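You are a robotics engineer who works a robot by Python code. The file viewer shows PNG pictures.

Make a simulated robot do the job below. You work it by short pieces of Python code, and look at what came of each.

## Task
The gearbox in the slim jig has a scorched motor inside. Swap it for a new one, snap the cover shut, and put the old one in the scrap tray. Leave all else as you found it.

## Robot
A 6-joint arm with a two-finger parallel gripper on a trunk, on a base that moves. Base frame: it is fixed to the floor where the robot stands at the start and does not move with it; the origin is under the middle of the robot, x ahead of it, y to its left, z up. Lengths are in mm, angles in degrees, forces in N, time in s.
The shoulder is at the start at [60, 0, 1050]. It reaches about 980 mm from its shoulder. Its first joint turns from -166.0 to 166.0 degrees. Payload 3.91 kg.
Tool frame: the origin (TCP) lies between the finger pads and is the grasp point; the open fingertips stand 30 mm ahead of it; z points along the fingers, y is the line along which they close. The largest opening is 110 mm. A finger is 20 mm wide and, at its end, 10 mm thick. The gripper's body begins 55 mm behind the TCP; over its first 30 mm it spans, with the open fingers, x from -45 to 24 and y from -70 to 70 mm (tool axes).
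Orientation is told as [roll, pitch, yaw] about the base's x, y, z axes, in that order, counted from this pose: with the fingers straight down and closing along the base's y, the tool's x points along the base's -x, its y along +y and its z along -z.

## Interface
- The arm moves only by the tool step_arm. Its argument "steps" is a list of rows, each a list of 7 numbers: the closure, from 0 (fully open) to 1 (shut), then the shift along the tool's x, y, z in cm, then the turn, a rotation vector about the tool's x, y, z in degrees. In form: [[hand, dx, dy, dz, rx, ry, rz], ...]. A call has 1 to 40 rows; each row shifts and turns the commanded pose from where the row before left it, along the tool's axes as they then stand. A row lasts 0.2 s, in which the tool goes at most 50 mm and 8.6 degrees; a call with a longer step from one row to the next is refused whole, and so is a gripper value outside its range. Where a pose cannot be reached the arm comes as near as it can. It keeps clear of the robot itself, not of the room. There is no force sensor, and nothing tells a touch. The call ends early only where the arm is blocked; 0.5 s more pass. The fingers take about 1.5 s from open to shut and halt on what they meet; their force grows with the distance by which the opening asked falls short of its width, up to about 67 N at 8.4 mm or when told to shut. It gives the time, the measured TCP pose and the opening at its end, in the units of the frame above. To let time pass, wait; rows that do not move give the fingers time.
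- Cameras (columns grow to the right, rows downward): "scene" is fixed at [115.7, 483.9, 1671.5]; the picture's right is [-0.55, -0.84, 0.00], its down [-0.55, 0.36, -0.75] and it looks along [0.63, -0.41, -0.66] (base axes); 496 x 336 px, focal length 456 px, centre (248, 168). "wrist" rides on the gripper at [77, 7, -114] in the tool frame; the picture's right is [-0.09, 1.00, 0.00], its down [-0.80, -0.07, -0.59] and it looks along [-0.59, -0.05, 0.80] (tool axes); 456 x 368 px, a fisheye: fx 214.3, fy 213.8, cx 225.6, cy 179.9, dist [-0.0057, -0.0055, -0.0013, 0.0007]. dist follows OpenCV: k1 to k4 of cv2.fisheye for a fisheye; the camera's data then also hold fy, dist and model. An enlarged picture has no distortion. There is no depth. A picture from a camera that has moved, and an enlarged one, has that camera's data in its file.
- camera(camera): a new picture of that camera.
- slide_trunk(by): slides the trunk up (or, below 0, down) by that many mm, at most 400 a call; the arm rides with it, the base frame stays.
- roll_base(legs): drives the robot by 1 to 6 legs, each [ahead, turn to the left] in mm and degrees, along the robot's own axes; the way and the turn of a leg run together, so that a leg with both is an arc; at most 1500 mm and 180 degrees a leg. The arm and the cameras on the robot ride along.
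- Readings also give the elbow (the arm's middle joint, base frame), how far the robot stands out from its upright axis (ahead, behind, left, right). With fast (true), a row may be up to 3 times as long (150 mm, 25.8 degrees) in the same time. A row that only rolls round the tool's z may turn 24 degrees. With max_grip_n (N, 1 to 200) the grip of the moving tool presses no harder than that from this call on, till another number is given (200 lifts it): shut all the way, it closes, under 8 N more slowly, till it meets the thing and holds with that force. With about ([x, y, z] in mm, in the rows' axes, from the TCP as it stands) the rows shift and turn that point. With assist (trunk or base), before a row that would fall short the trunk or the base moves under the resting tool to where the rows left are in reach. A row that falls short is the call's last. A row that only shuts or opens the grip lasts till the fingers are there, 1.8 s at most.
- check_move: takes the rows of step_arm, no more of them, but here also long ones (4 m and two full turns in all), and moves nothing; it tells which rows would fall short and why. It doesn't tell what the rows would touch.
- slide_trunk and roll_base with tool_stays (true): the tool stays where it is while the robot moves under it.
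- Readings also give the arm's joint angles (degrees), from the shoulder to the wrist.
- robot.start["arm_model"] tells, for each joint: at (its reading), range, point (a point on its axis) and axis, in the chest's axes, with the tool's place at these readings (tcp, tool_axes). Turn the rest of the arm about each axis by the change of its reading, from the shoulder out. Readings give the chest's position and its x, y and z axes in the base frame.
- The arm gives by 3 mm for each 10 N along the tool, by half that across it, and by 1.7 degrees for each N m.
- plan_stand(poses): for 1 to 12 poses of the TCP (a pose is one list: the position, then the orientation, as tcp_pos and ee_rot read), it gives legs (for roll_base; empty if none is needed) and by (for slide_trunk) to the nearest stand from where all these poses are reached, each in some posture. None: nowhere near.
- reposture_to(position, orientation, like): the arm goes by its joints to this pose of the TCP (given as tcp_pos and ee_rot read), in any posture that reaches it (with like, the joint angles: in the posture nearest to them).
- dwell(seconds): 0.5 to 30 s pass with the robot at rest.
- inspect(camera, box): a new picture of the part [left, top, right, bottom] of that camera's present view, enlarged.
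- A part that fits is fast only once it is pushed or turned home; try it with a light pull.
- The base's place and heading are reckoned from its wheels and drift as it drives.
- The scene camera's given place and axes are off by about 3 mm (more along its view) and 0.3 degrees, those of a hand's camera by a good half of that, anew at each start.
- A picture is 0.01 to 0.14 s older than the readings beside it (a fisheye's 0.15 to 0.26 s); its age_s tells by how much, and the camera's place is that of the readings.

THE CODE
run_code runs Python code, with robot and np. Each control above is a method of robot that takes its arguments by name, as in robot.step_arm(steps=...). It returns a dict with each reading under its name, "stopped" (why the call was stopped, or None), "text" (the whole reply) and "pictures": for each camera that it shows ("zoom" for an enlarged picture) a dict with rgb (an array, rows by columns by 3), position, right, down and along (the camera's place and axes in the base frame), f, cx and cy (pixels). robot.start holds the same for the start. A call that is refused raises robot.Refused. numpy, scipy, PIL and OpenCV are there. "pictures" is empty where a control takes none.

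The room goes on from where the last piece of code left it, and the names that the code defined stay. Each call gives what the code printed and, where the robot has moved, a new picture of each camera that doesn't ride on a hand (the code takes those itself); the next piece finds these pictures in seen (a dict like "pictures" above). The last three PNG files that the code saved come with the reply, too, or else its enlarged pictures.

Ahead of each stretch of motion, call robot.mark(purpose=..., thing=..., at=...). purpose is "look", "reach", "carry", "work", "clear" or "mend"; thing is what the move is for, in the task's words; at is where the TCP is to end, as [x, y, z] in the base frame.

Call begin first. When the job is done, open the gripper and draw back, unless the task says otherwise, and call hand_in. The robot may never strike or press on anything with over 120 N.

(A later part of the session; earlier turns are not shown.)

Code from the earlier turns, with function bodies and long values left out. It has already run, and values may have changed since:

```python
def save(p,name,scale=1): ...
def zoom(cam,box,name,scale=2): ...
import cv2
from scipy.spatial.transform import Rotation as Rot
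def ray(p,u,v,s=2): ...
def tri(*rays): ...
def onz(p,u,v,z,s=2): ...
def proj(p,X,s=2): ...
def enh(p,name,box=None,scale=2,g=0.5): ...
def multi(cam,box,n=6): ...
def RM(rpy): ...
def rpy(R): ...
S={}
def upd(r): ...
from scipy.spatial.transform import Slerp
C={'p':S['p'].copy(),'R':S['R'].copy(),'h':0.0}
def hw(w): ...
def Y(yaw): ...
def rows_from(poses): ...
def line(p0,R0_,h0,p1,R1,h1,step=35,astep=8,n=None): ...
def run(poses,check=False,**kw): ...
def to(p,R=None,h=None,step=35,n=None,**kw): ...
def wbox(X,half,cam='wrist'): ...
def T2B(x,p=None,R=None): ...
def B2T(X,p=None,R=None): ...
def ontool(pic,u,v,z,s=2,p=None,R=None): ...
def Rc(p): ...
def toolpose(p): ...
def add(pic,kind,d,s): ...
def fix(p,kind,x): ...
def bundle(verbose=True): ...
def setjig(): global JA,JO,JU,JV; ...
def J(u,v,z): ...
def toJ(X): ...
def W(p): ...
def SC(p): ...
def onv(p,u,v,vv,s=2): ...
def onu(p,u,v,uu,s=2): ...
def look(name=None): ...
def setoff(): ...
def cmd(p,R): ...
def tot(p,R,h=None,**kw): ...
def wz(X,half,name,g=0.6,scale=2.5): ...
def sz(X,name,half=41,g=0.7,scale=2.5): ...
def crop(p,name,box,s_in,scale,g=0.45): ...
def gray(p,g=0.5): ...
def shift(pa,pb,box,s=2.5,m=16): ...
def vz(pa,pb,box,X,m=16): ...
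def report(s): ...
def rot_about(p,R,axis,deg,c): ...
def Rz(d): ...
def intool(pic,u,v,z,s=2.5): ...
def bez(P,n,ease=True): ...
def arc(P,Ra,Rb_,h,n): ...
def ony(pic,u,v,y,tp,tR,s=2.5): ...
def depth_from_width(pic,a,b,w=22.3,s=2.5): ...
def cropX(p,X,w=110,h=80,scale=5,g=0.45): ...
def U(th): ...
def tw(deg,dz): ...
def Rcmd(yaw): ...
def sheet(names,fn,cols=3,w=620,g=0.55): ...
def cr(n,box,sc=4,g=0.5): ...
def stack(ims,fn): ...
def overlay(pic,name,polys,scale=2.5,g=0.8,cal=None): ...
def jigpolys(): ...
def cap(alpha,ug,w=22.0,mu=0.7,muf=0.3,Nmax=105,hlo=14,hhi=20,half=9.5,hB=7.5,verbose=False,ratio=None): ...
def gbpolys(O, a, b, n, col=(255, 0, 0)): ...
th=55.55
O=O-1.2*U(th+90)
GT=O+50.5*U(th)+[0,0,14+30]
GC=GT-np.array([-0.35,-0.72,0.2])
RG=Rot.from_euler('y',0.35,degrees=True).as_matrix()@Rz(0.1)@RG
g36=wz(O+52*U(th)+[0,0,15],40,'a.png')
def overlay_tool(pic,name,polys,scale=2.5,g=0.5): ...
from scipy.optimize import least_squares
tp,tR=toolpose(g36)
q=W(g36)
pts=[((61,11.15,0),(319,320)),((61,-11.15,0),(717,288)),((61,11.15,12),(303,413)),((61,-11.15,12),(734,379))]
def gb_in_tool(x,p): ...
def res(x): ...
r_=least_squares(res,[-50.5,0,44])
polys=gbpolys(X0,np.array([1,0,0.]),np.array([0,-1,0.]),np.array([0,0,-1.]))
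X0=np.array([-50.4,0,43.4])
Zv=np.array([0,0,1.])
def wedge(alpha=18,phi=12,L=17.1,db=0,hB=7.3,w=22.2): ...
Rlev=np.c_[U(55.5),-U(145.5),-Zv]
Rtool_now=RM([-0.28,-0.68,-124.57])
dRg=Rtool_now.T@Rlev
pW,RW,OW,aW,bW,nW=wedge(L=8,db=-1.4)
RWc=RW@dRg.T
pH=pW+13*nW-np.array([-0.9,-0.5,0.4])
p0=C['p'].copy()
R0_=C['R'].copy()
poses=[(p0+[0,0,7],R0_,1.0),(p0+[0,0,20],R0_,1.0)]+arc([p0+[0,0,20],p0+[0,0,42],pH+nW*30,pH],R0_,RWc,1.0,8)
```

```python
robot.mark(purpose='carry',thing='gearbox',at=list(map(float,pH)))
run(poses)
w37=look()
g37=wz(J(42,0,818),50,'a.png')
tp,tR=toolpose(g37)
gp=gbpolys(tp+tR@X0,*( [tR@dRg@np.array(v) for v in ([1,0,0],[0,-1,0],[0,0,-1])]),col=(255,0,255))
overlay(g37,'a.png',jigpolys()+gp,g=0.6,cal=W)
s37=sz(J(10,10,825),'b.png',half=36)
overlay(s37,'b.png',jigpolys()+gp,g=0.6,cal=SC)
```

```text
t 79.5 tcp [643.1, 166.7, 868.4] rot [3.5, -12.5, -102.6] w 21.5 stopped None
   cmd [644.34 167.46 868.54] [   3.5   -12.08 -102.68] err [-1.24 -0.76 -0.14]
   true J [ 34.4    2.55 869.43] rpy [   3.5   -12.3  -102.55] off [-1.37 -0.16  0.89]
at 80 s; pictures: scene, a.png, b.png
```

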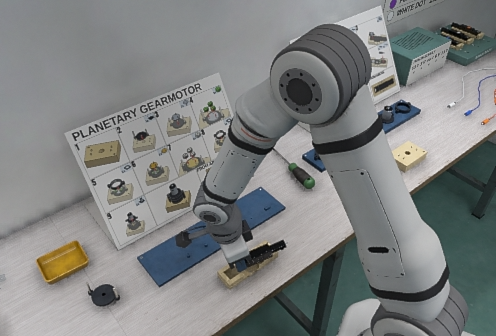

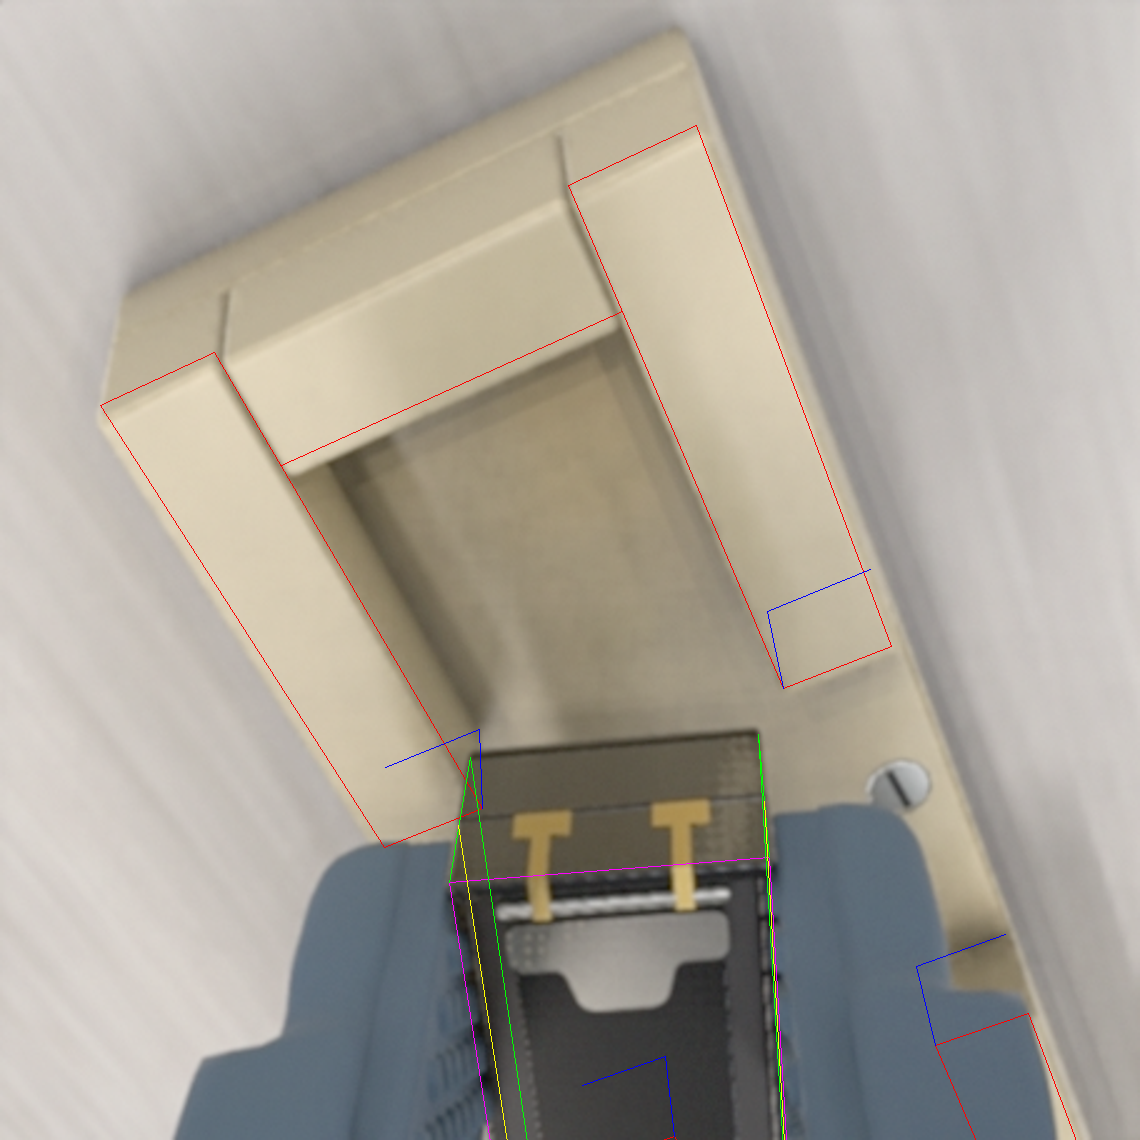

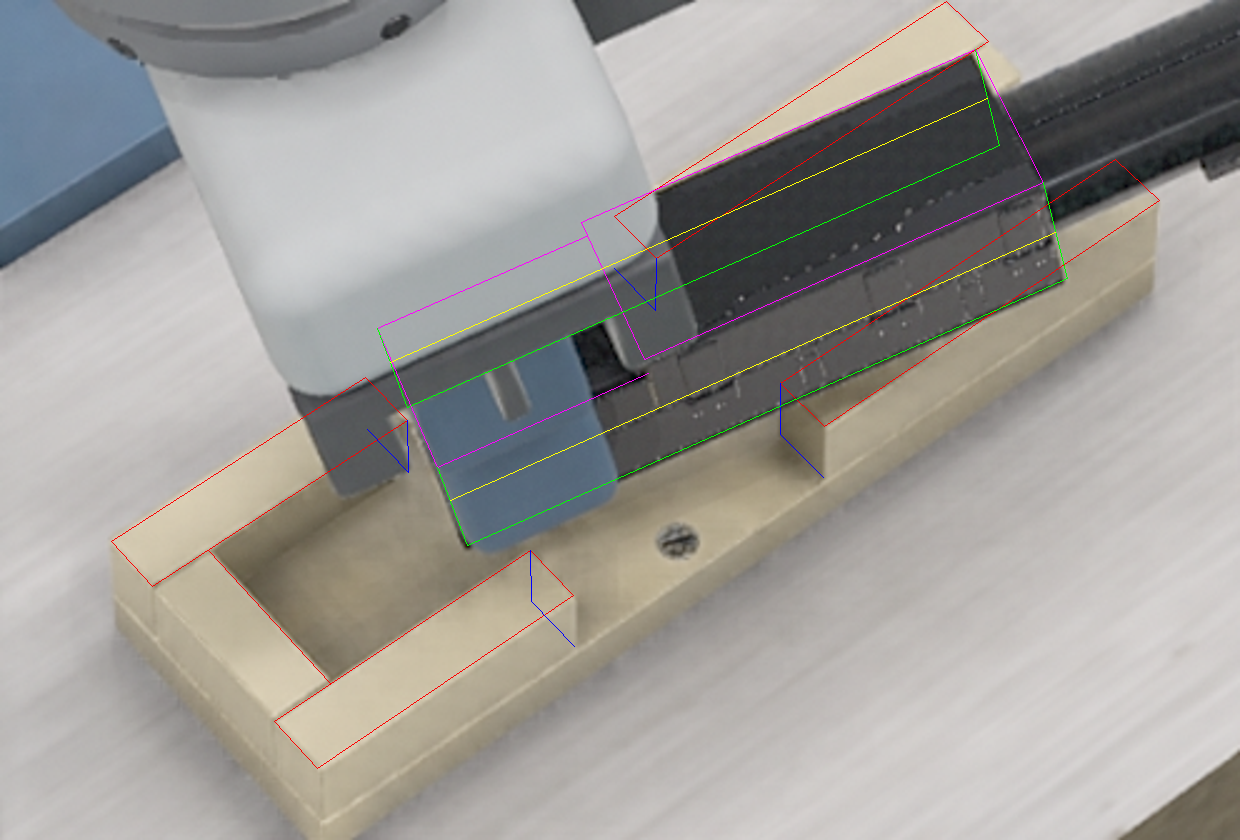

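```python
OFFJ=np.array([-1.3,-0.45,0.4])+0.4*JU     # true - commanded here
pN,RN,_,aW,bW,nW=wedge(L=17.1)
RNc=RW@dRg.T@Rot.from_rotvec([0,0.25,0],degrees=True).as_matrix().T if False else RW@dRg.T
pNc=pN-OFFJ
Bm=np.c_[aW,bW,nW]     # gearbox axes in base
def wrench(NA,NB,P,alpha=18,L=17.1):
    al=np.radians(alpha); T=np.array([50.4,0,43.4])
    fA=np.array([-NA*np.sin(al),NA*np.cos(al),-P*NA/max(NA+NB,1e-6)]); rA=np.array([61,-11.1,7.3])
    fB=np.array([0,-NB,-P*NB/max(NA+NB,1e-6)]); rB=np.array([61-L,11.1,7.3])
    return -(fA+fB), -(np.cross(rA-T,fA)+np.cross(rB-T,fB))/1000
def loaded(NA,NB,P,extra_yaw=1.2,base=None):
    F,M=wrench(NA,NB,P)
    p_,R_=(pNc,RNc) if base is None else base
    d=Bm@(F*np.array([0.15,0.15,0.3])); rv=Bm@(M*np.array([1.7,1.7,1.7+extra_yaw]))
    return (p_+d,Rot.from_rotvec(rv,degrees=True).as_matrix()@R_,1.0)
ROFF=np.eye(3)
def est(w=None):
    w=look() if w is None else w
    tp,tR=toolpose(w)
    pm=(tp+S['p'])/2; Rm=Slerp([0,1],Rot.from_matrix([tR,S['R']]))(0.5).as_matrix()
    d=Bm.T@(C['p']+OFFJ-0.4*JU-pm); rv=Bm.T@Rot.from_matrix(C['R']@ROFF@Rm.T).as_rotvec(degrees=True)
    F=d/np.array([0.15,0.15,0.3]); M=rv/1.7
    print('   F(a,b,n)',F.round(0),'M',M.round(2),'| pose vs nominal',(Bm.T@(pm+0.4*JU-pN)).round(1),(Bm.T@Rot.from_matrix(Rm@(RNc@ROFF).T).as_rotvec(degrees=True)).round(1))
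    return w,pm,Rm,F,M
ROFF=C['R'].T@RM([3.5,-12.4,-102.58])
print(wrench(50,50,0),wrench(102,98,60))
robot.mark(purpose='work',thing='gearbox cover',at=list(map(float,pNc)))
p8=wedge(L=9,db=-1.2)[0]-OFFJ
run([(p8+5*nW,RNc,1.0),(p8,RNc,1.0),(pNc,RNc,1.0),loaded(25,25,0),loaded(50,50,0)])
w38,pm,Rm,F,M=est()
def show(k):
    g=wz(J(42,0,818),40,'a.png',g=0.5); s=sz(J(25,10,822),'b.png',half=26,g=0.5)
    globals()['g%d'%k]=g; globals()['s%d'%k]=s
show(38)
```

```text
(array([15.45,  2.45, -0.  ]), array([ 0.09, -0.56, -0.66])) (array([31.52,  0.99, 60.  ]), array([ 0.02, -1.27, -1.32]))
t 80.8 tcp [645.3, 170.6, 853.0] rot [3.5, -12.3, -103.7] w 21.5 stopped None
   cmd [645.76 175.61 853.46] [   3.7   -11.   -104.55] err [-0.46 -5.01 -0.46]
   true J [ 37.73  -0.85 854.16] rpy [   3.54  -12.31 -103.8 ] off [ 0.25 -4.65  0.7 ]
   F(a,b,n) [26. 14.  4.] M [-0.04 -0.55 -0.44] | pose vs nominal [-1.6 -1.7 -1.2] [ 0.2 -0.  -1.2]
at 81 s; pictures: scene, a.png, b.png
```

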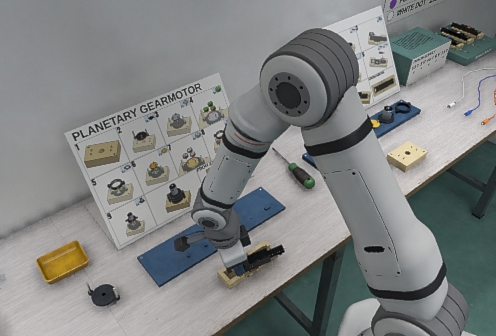

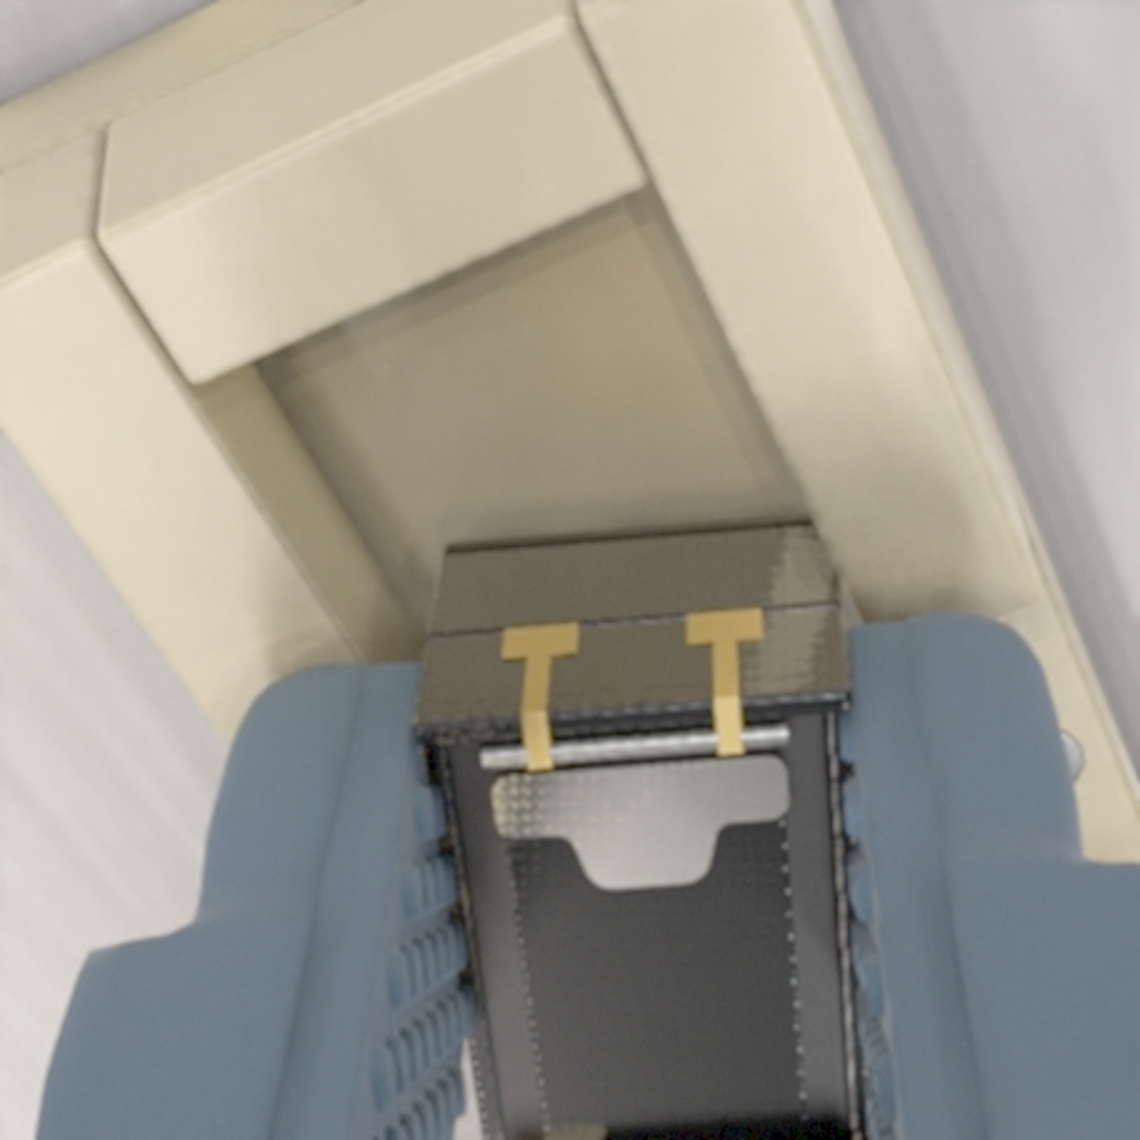

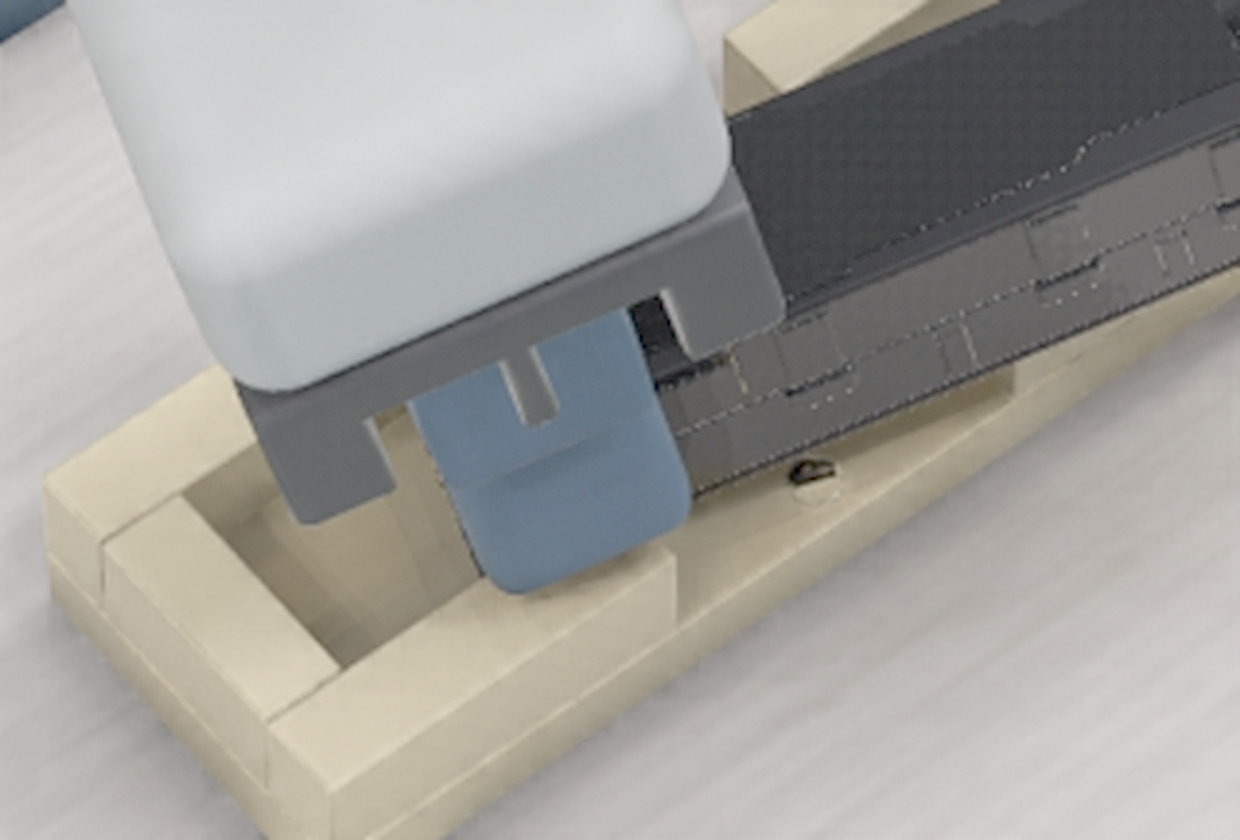

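```python
tp,tR=toolpose(g38)
gp=gbpolys(tp+tR@X0,*( [tR@dRg@np.array(v) for v in ([1,0,0],[0,-1,0],[0,0,-1])]),col=(255,0,255))
overlay(g38,'a.png',jigpolys()+gp,g=0.9,cal=W)
overlay(s38,'b.png',jigpolys()+gp,g=0.6,cal=SC)
g38b=wz(J(42,0,818),75,'c.png',g=0.9)
overlay(g38b,'c.png',jigpolys()+gp,g=0.9,cal=W)
```

```text
at 81 s; pictures: a.png, b.png, c.png
```

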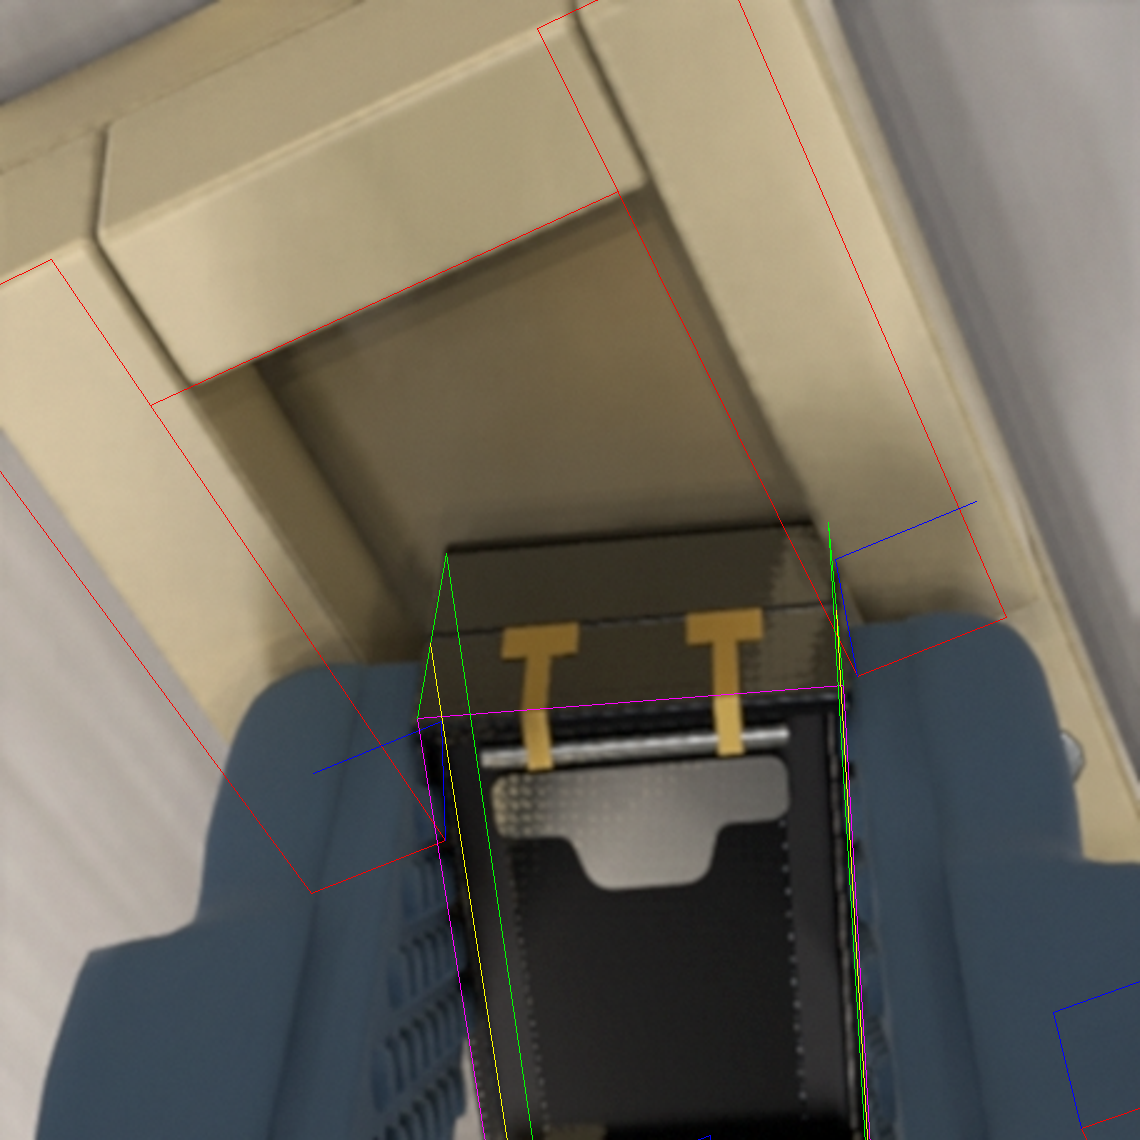

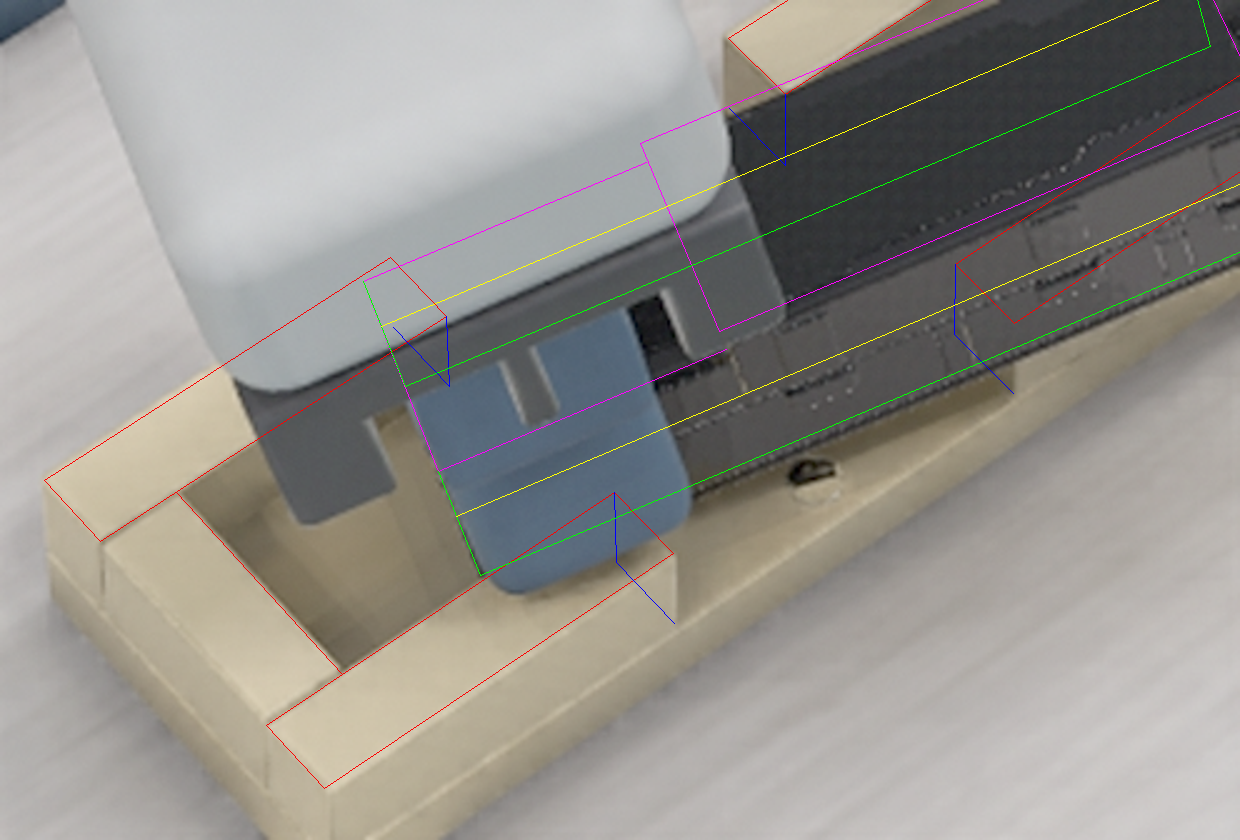

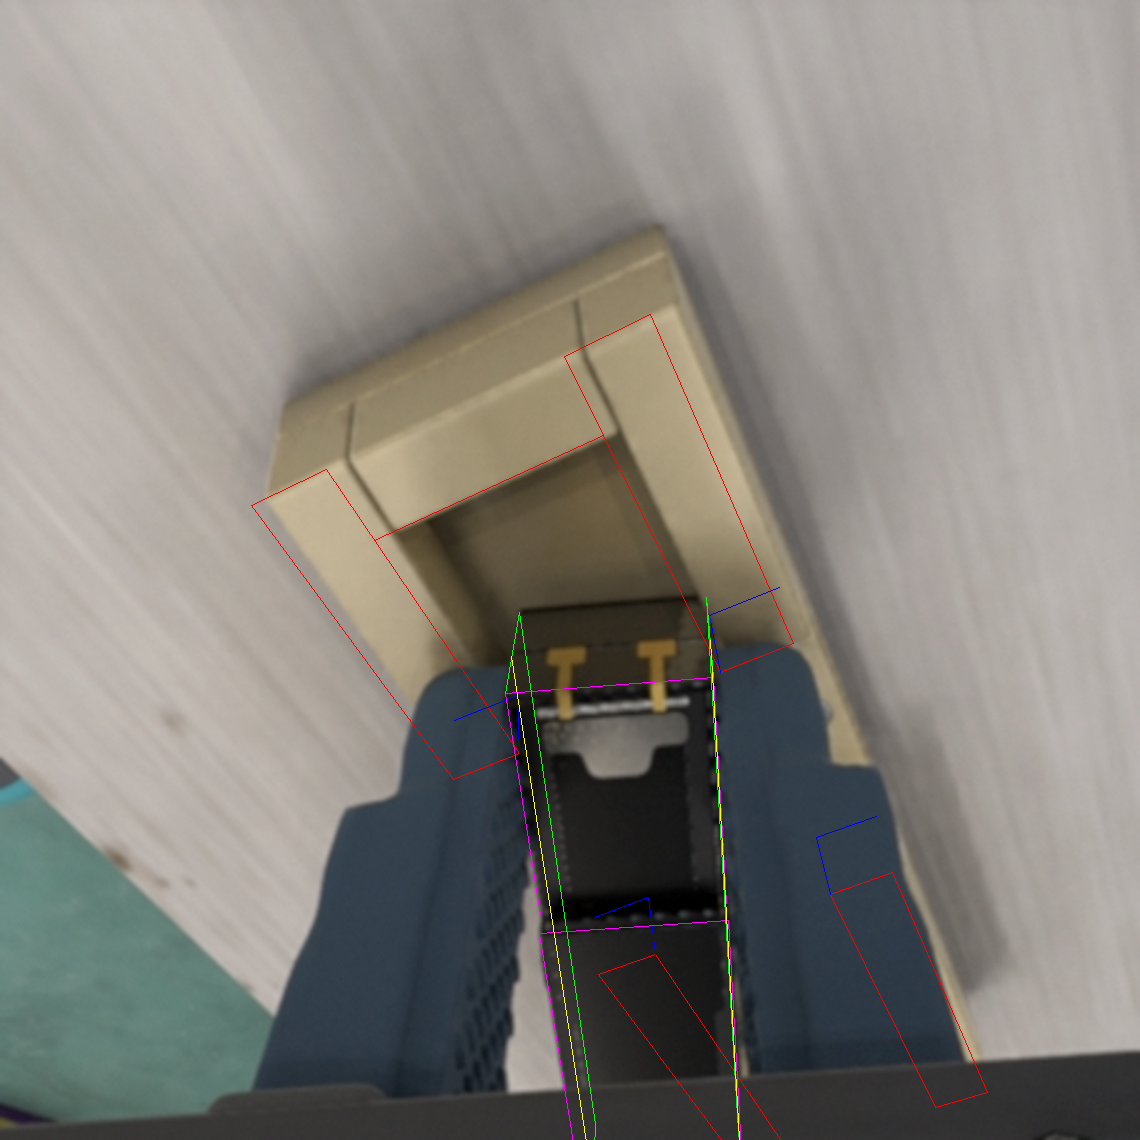

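```python
robot.mark(purpose='work',thing='gearbox cover',at=list(map(float,loaded(100,100,40)[0])))
run([loaded(75,75,0),loaded(97,97,8),loaded(100,100,20),loaded(100,100,30),loaded(100,100,40)])
w39,pm,Rm,F,M=est()
show(39)
```

```text
t 81.9 tcp [645.8, 170.6, 854.7] rot [3.5, -11.7, -105.4] w 21.5 stopped None
   cmd [645.65 180.39 864.71] [   3.86   -9.78 -106.41] err [  0.15  -9.79 -10.01]
   true J [ 38.54  -0.17 856.15] rpy [   3.57  -11.56 -105.27] off [-0.39 -8.69 -8.56]
   F(a,b,n) [42. 16. 38.] M [-0.13 -0.84 -0.63] | pose vs nominal [-1.6 -1.6  0.7] [ 0.5 -0.6 -2.7]
at 82 s; pictures: scene, a.png, b.png
```

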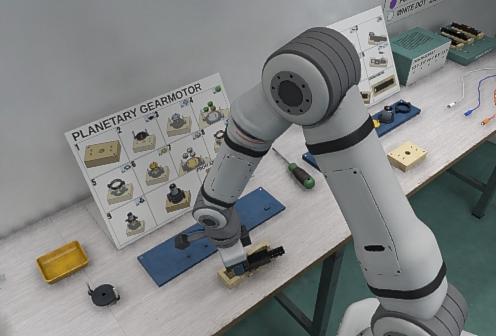

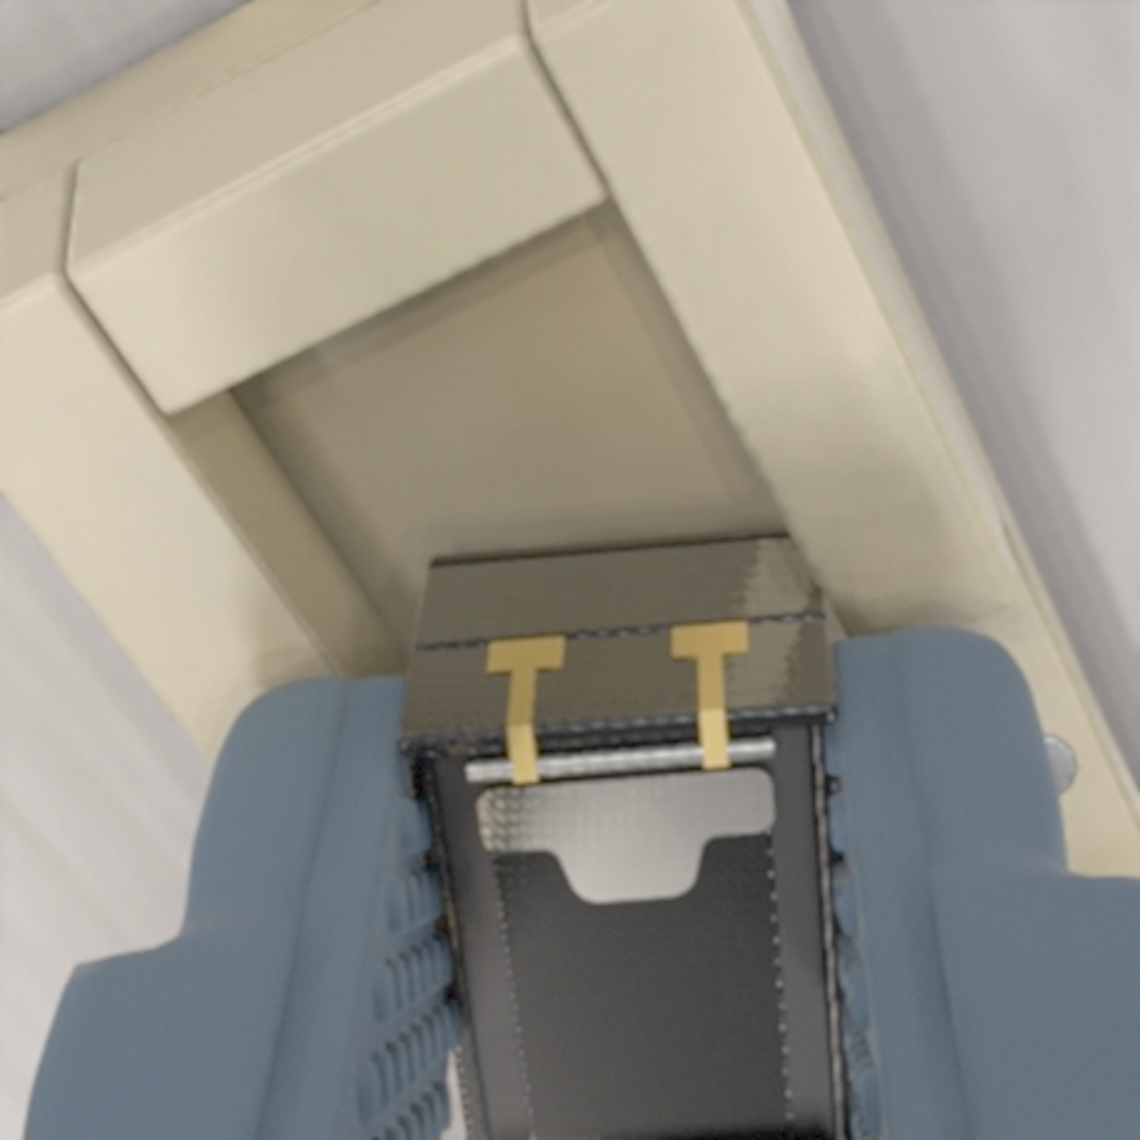

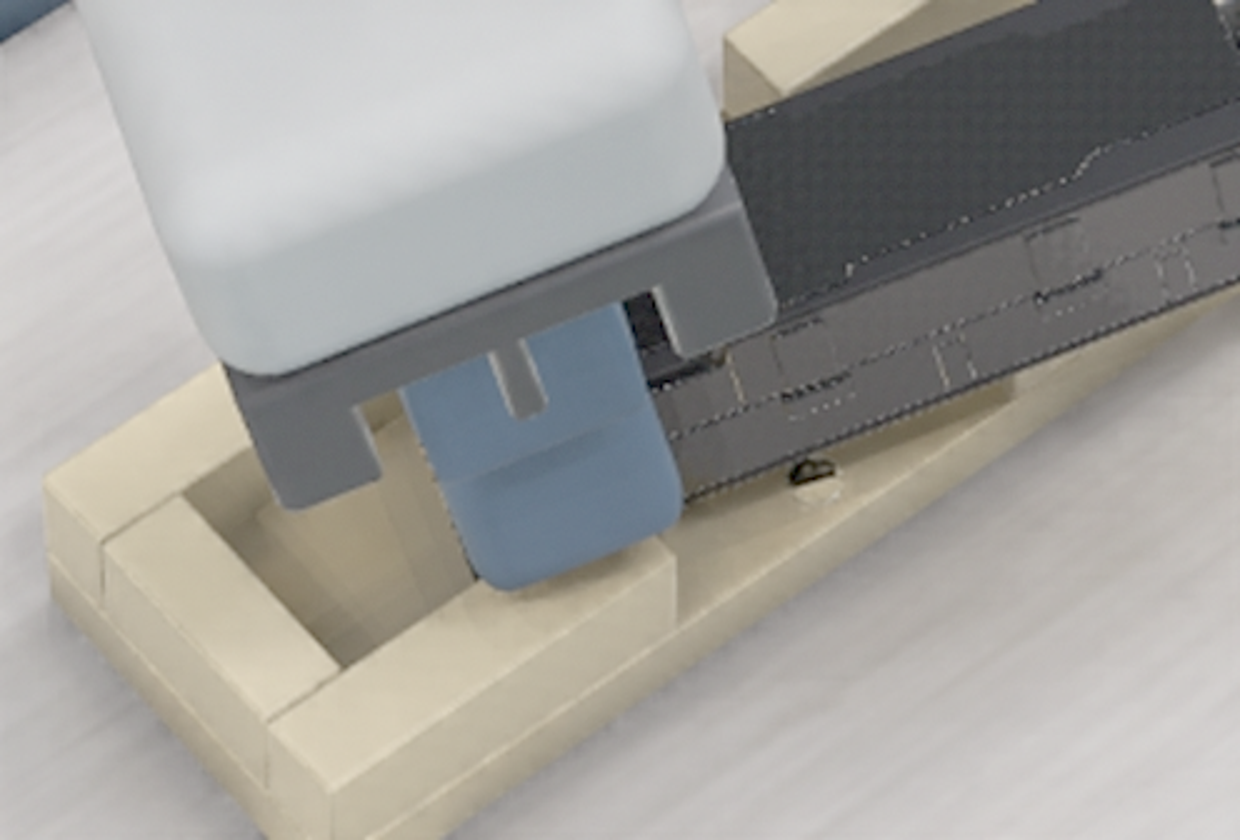

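```python
JP=[J(71.7,13.2,819.6),J(71.7,-13.2,819.6),J(62.7,13.2,819.6),J(62.7,-13.2,819.6),J(71.7,13.2,808.3)]
def vfit(pic,uvs,pts=None,zprior=None):
    pts=JP if pts is None else pts
    q=W(pic); tp,tR=toolpose(pic)
    def res(x):
        Q=Rot.from_rotvec(x[3:],degrees=True).as_matrix()
        out=[proj(q,tp+Q.T@(X-tp-x[:3]),2.5)-np.array(uv) for X,uv in zip(pts,uvs)]
        return np.r_[np.concatenate(out)/2.5,x[:3]/1.5,x[3:]/0.12]
    r=least_squares(res,np.zeros(6)); return tp+r.x[:3],Rot.from_rotvec(r.x[3:],degrees=True).as_matrix()@tR,r
for nm,pic,uvs in (('37',g37,[(225,364),(566,201),(291,478),(626,323),(227,290)]),('38',g38,[(95,240),(577,15),(195,386),(648,183),(107,125)]),('39',g39,[(66,270),(529,35),(168,416),(610,198),(78,160)])):
    p_,R_,r=vfit(pic,uvs); print(nm,'corr',(Bm.T@r.x[:3]).round(2),r.x[3:].round(2),'res',(r.fun[:10]*2.5).round(0),'vs nominal',(Bm.T@(p_-pN)).round(2))
print('hover cmd vs nominal',(Bm.T@(pH-pN)).round(2),' now cmd',(Bm.T@(C['p']-pN)).round(2), 'OFFJ',(Bm.T@OFFJ).round(2))
g39z=wz(J(40,0,820),16,'a.png',g=0.5)
s39z=sz(J(-50,45,840),'b.png',half=22,g=0.5)
```

```text
37 corr [1.13 0.07 1.42] [-0.01 -0.02 -0.04] res [-3.  0.  5. -1. -4. -2. -2.  1.  4.  2.] vs nominal [-7.84 -0.84 14.98]
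38 corr [0.31 1.49 2.87] [-0.02  0.08  0.13] res [ 0.  2. -2. -0. -5. -0.  4. -7.  2.  6.] vs nominal [-1.49 -0.66  2.18]
39 corr [0.35 0.15 1.89] [-0.02  0.05  0.05] res [-1.  2.  1.  0. -5. -3.  2. -4.  2.  5.] vs nominal [-1.31 -1.23  3.32]
hover cmd vs nominal [-8.35 -2.15 12.69]  now cmd [ 5.05 -0.54 11.59] OFFJ [-0.41  1.27  0.41]
at 82 s; pictures: a.png, b.png
```

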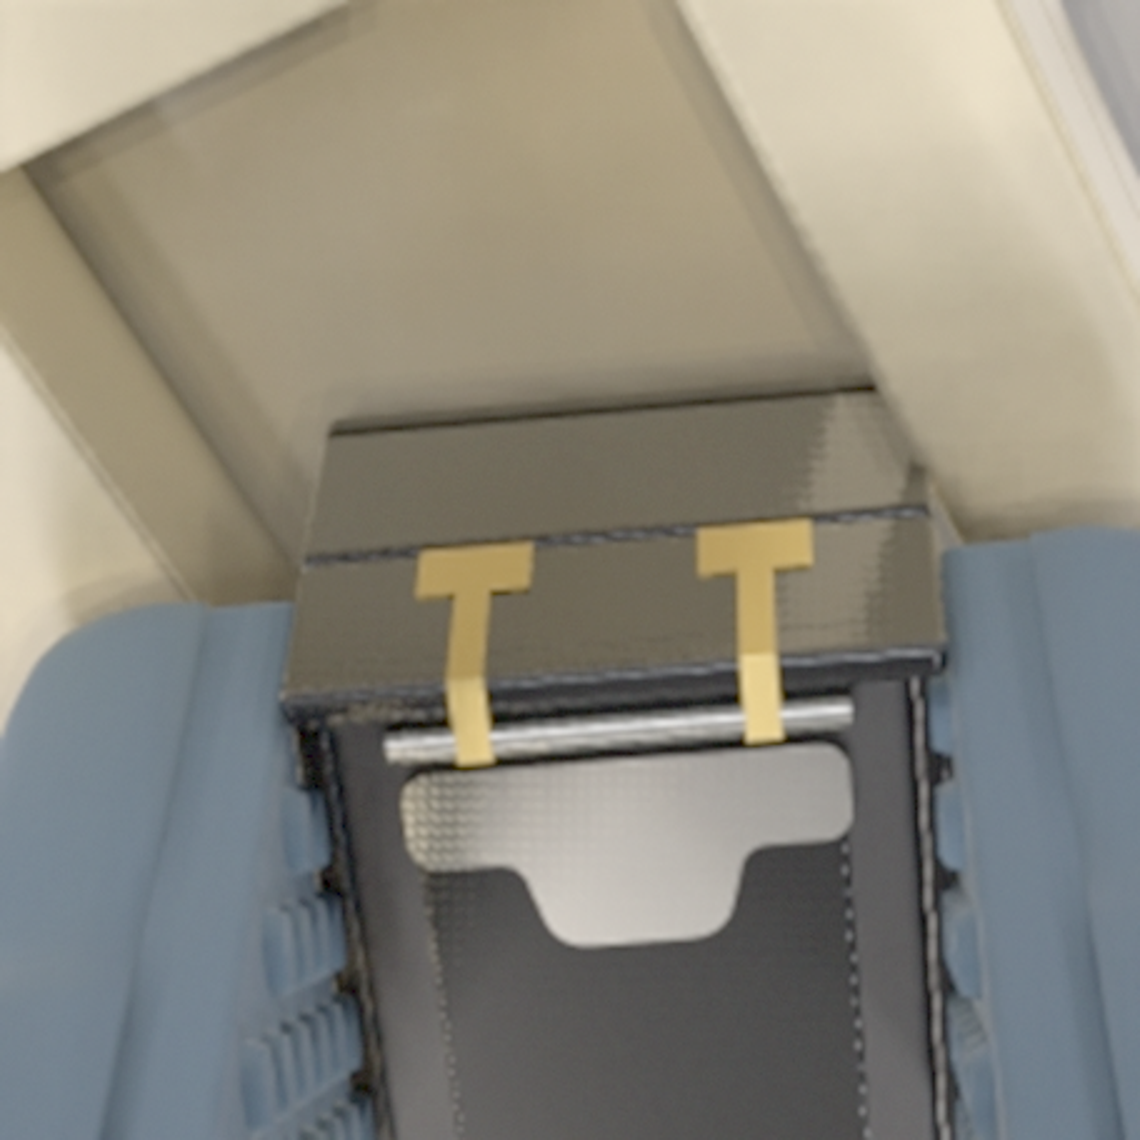

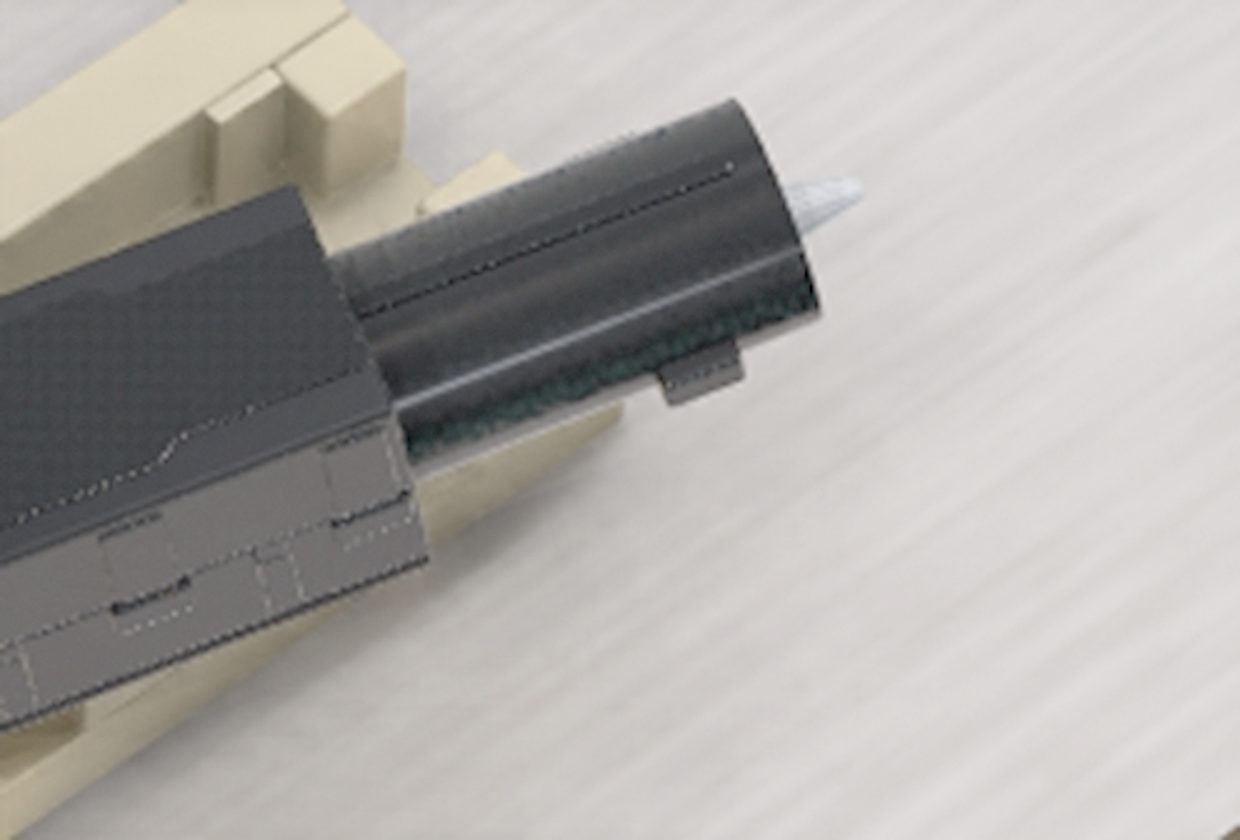

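```python
REFG=g39; REFUV=[(66,270),(529,35),(168,416),(610,198),(78,160)]
def gray(p): return cv2.resize(cv2.cvtColor(p['rgb'],cv2.COLOR_RGB2GRAY),None,fx=2.5,fy=2.5,interpolation=cv2.INTER_CUBIC).astype(np.float32)
def track(pic):
    A=cv2.copyMakeBorder(gray(REFG),150,150,150,150,cv2.BORDER_REPLICATE); B=cv2.copyMakeBorder(gray(pic),150,150,150,150,cv2.BORDER_REPLICATE)
    uvs=[];pts=[]
    for X,(u,v) in zip(JP,REFUV):
        d=proj(W(pic),X,2.5)-proj(W(REFG),X,2.5); u2,v2=int(u+d[0])+150,int(v+d[1])+150
        if min(u2,v2)<170: continue
        T=A[v+150-30:v+150+31,u+150-30:u+150+31]; Sx=B[v2-90:v2+91,u2-90:u2+91]
        m=cv2.matchTemplate(Sx,T,cv2.TM_CCOEFF_NORMED); _,sc,_,loc=cv2.minMaxLoc(m)
        if sc>0.8: uvs.append((u2-150-60+loc[0],v2-150-60+loc[1])); pts.append(X)
    p_,R_,r=vfit(pic,uvs,pts)
    tv=Bm.T@(p_-pN); d=Bm.T@(C['p']-pN)+np.array([0.5,1.3,2.3])-tv
    print('   vision: n pts',len(pts),'vs nominal',tv.round(2),'deflection',d.round(1),'res',np.abs(r.fun[:2*len(pts)]*2.5).max().round(0))
def push(da=0,db=0,dn=0,ra=0,rb=0,rn=0,n=2):
    p0,R0_=C['p'].copy(),C['R'].copy()
    P=[(p0+Bm@np.array([da,db,dn])*k/n,Rot.from_rotvec(Bm@np.array([ra,rb,rn])*k/n,degrees=True).as_matrix()@R0_,1.0) for k in range(1,n+1)]
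    return run(P)
push(db=-0.6,dn=3.0,rn=-0.6)
w40,pm,Rm,F,M=est(); show(40); track(g40)
```

```text
t 82.8 tcp [646.2, 179.2, 868.2] rot [3.9, -9.7, -107.1] w 21.5 stopped None
   cmd [646.17 180.89 867.69] [   3.98   -9.74 -107.01] err [ 0.03 -1.69  0.51]
   true J [ 47.43  -2.02 867.84] rpy [   4.     -9.65 -107.1 ] off [ 0.03 -0.15  0.16]
   F(a,b,n) [1. 9. 1.] M [-0.02  0.22  0.12] | pose vs nominal [ 4.5 -1.3 14.8] [ 0.3 -2.4 -4.6]
   vision: n pts 5 vs nominal [ 6.48  0.83 18.83] deflection [-0.9 -0.7 -1.9] res 6.0
at 83 s; pictures: scene, a.png, b.png
```

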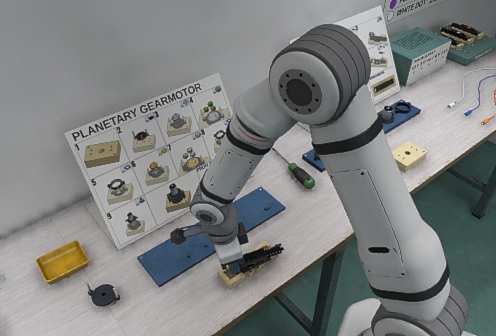

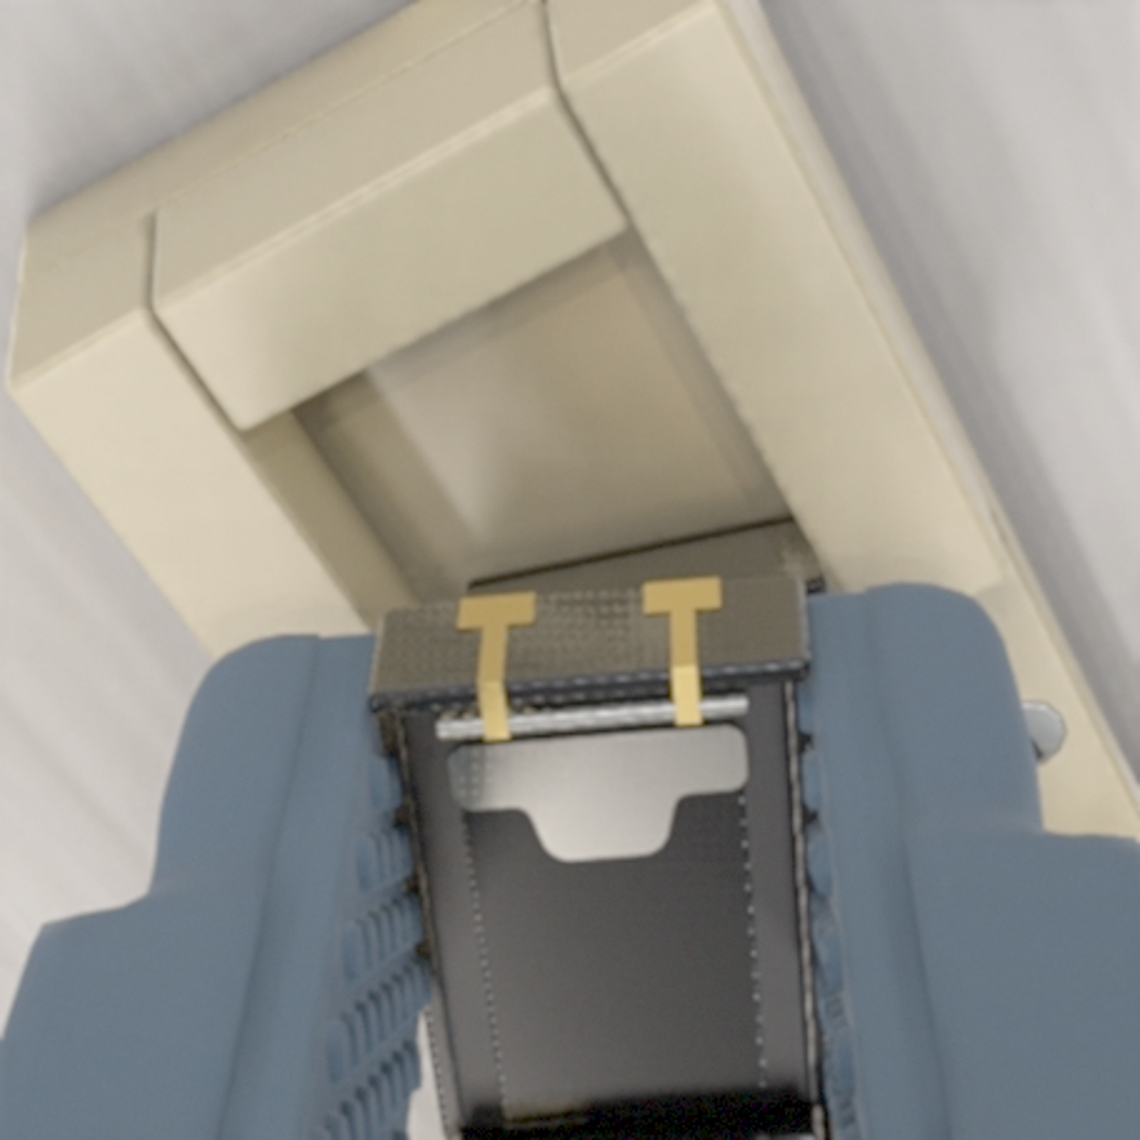

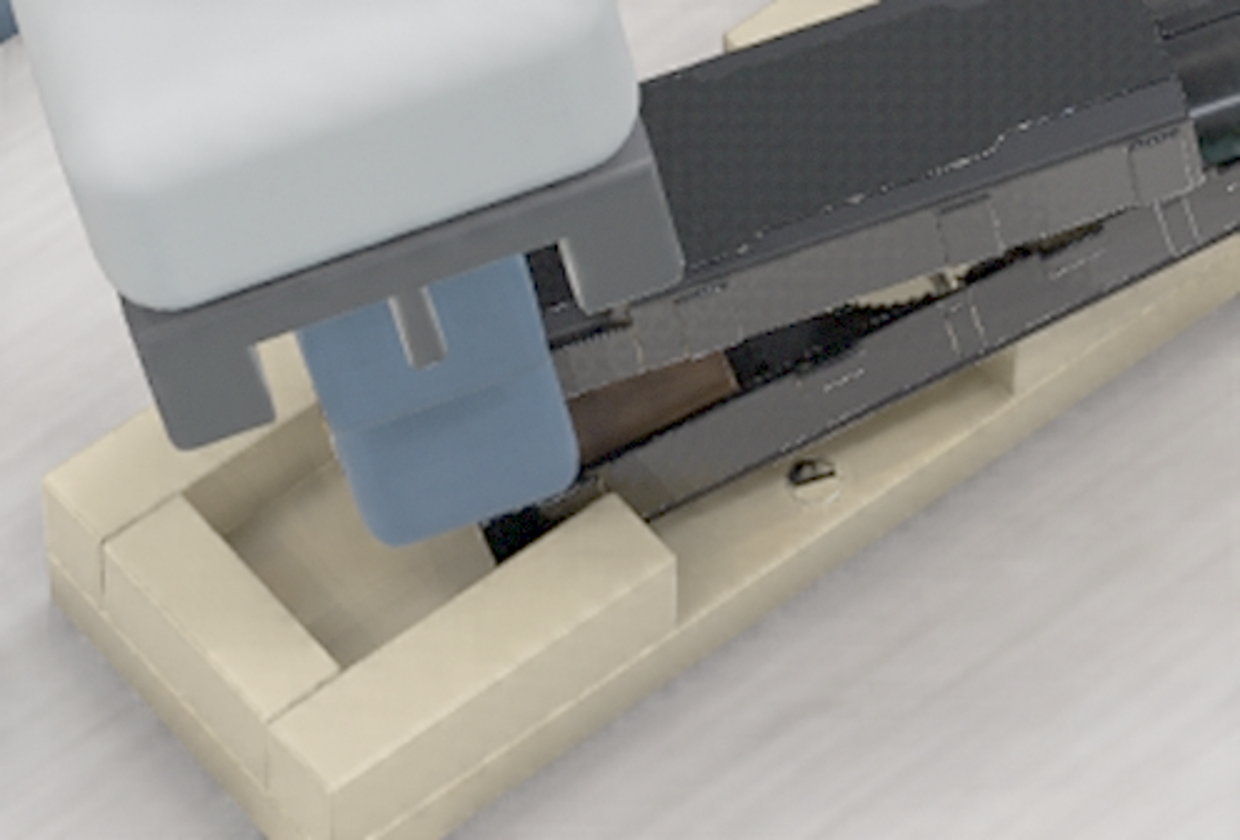

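```python
s41=sz(J(-10,15,828),'a.png',half=36,g=0.5)
s41b=sz(J(-45,35,838),'b.png',half=20,g=0.5)
s41c=sz(J(150,-10,801),'c.png',half=70,g=0.9)
overlay(s41c,'c.png',[([J(90,-21,800.5),J(211,-21,800.5),J(211,1,800.5),J(90,1,800.5),J(90,-21,800.5)],(255,0,0))],g=0.9,cal=SC)
```

```text
Traceback (most recent call last):
  File "code82", line 4, in <module>
    s41c=sz(J(150,-10,801),'c.png',half=70,g=0.9)
  File "code18", line 17, in sz
    p=robot.inspect(camera='scene',box=[int(u-half),int(v-half*0.68),int(u+half),int(v+half*0.68)])['pictures']['zoom']; enh(p,name,None,scale,g); return p
      ~~~~~~~~~~~~~^^^^^^^^^^^^^^^^^^^^^^^^^^^^^^^^^^^^^^^^^^^^^^^^^^^^^^^^^^^^^^^^^^^^^^^^^^^^^^^^
Refused: 347 is not a number from 0 to 336
at 83 s; pictures: a.png, b.png
```

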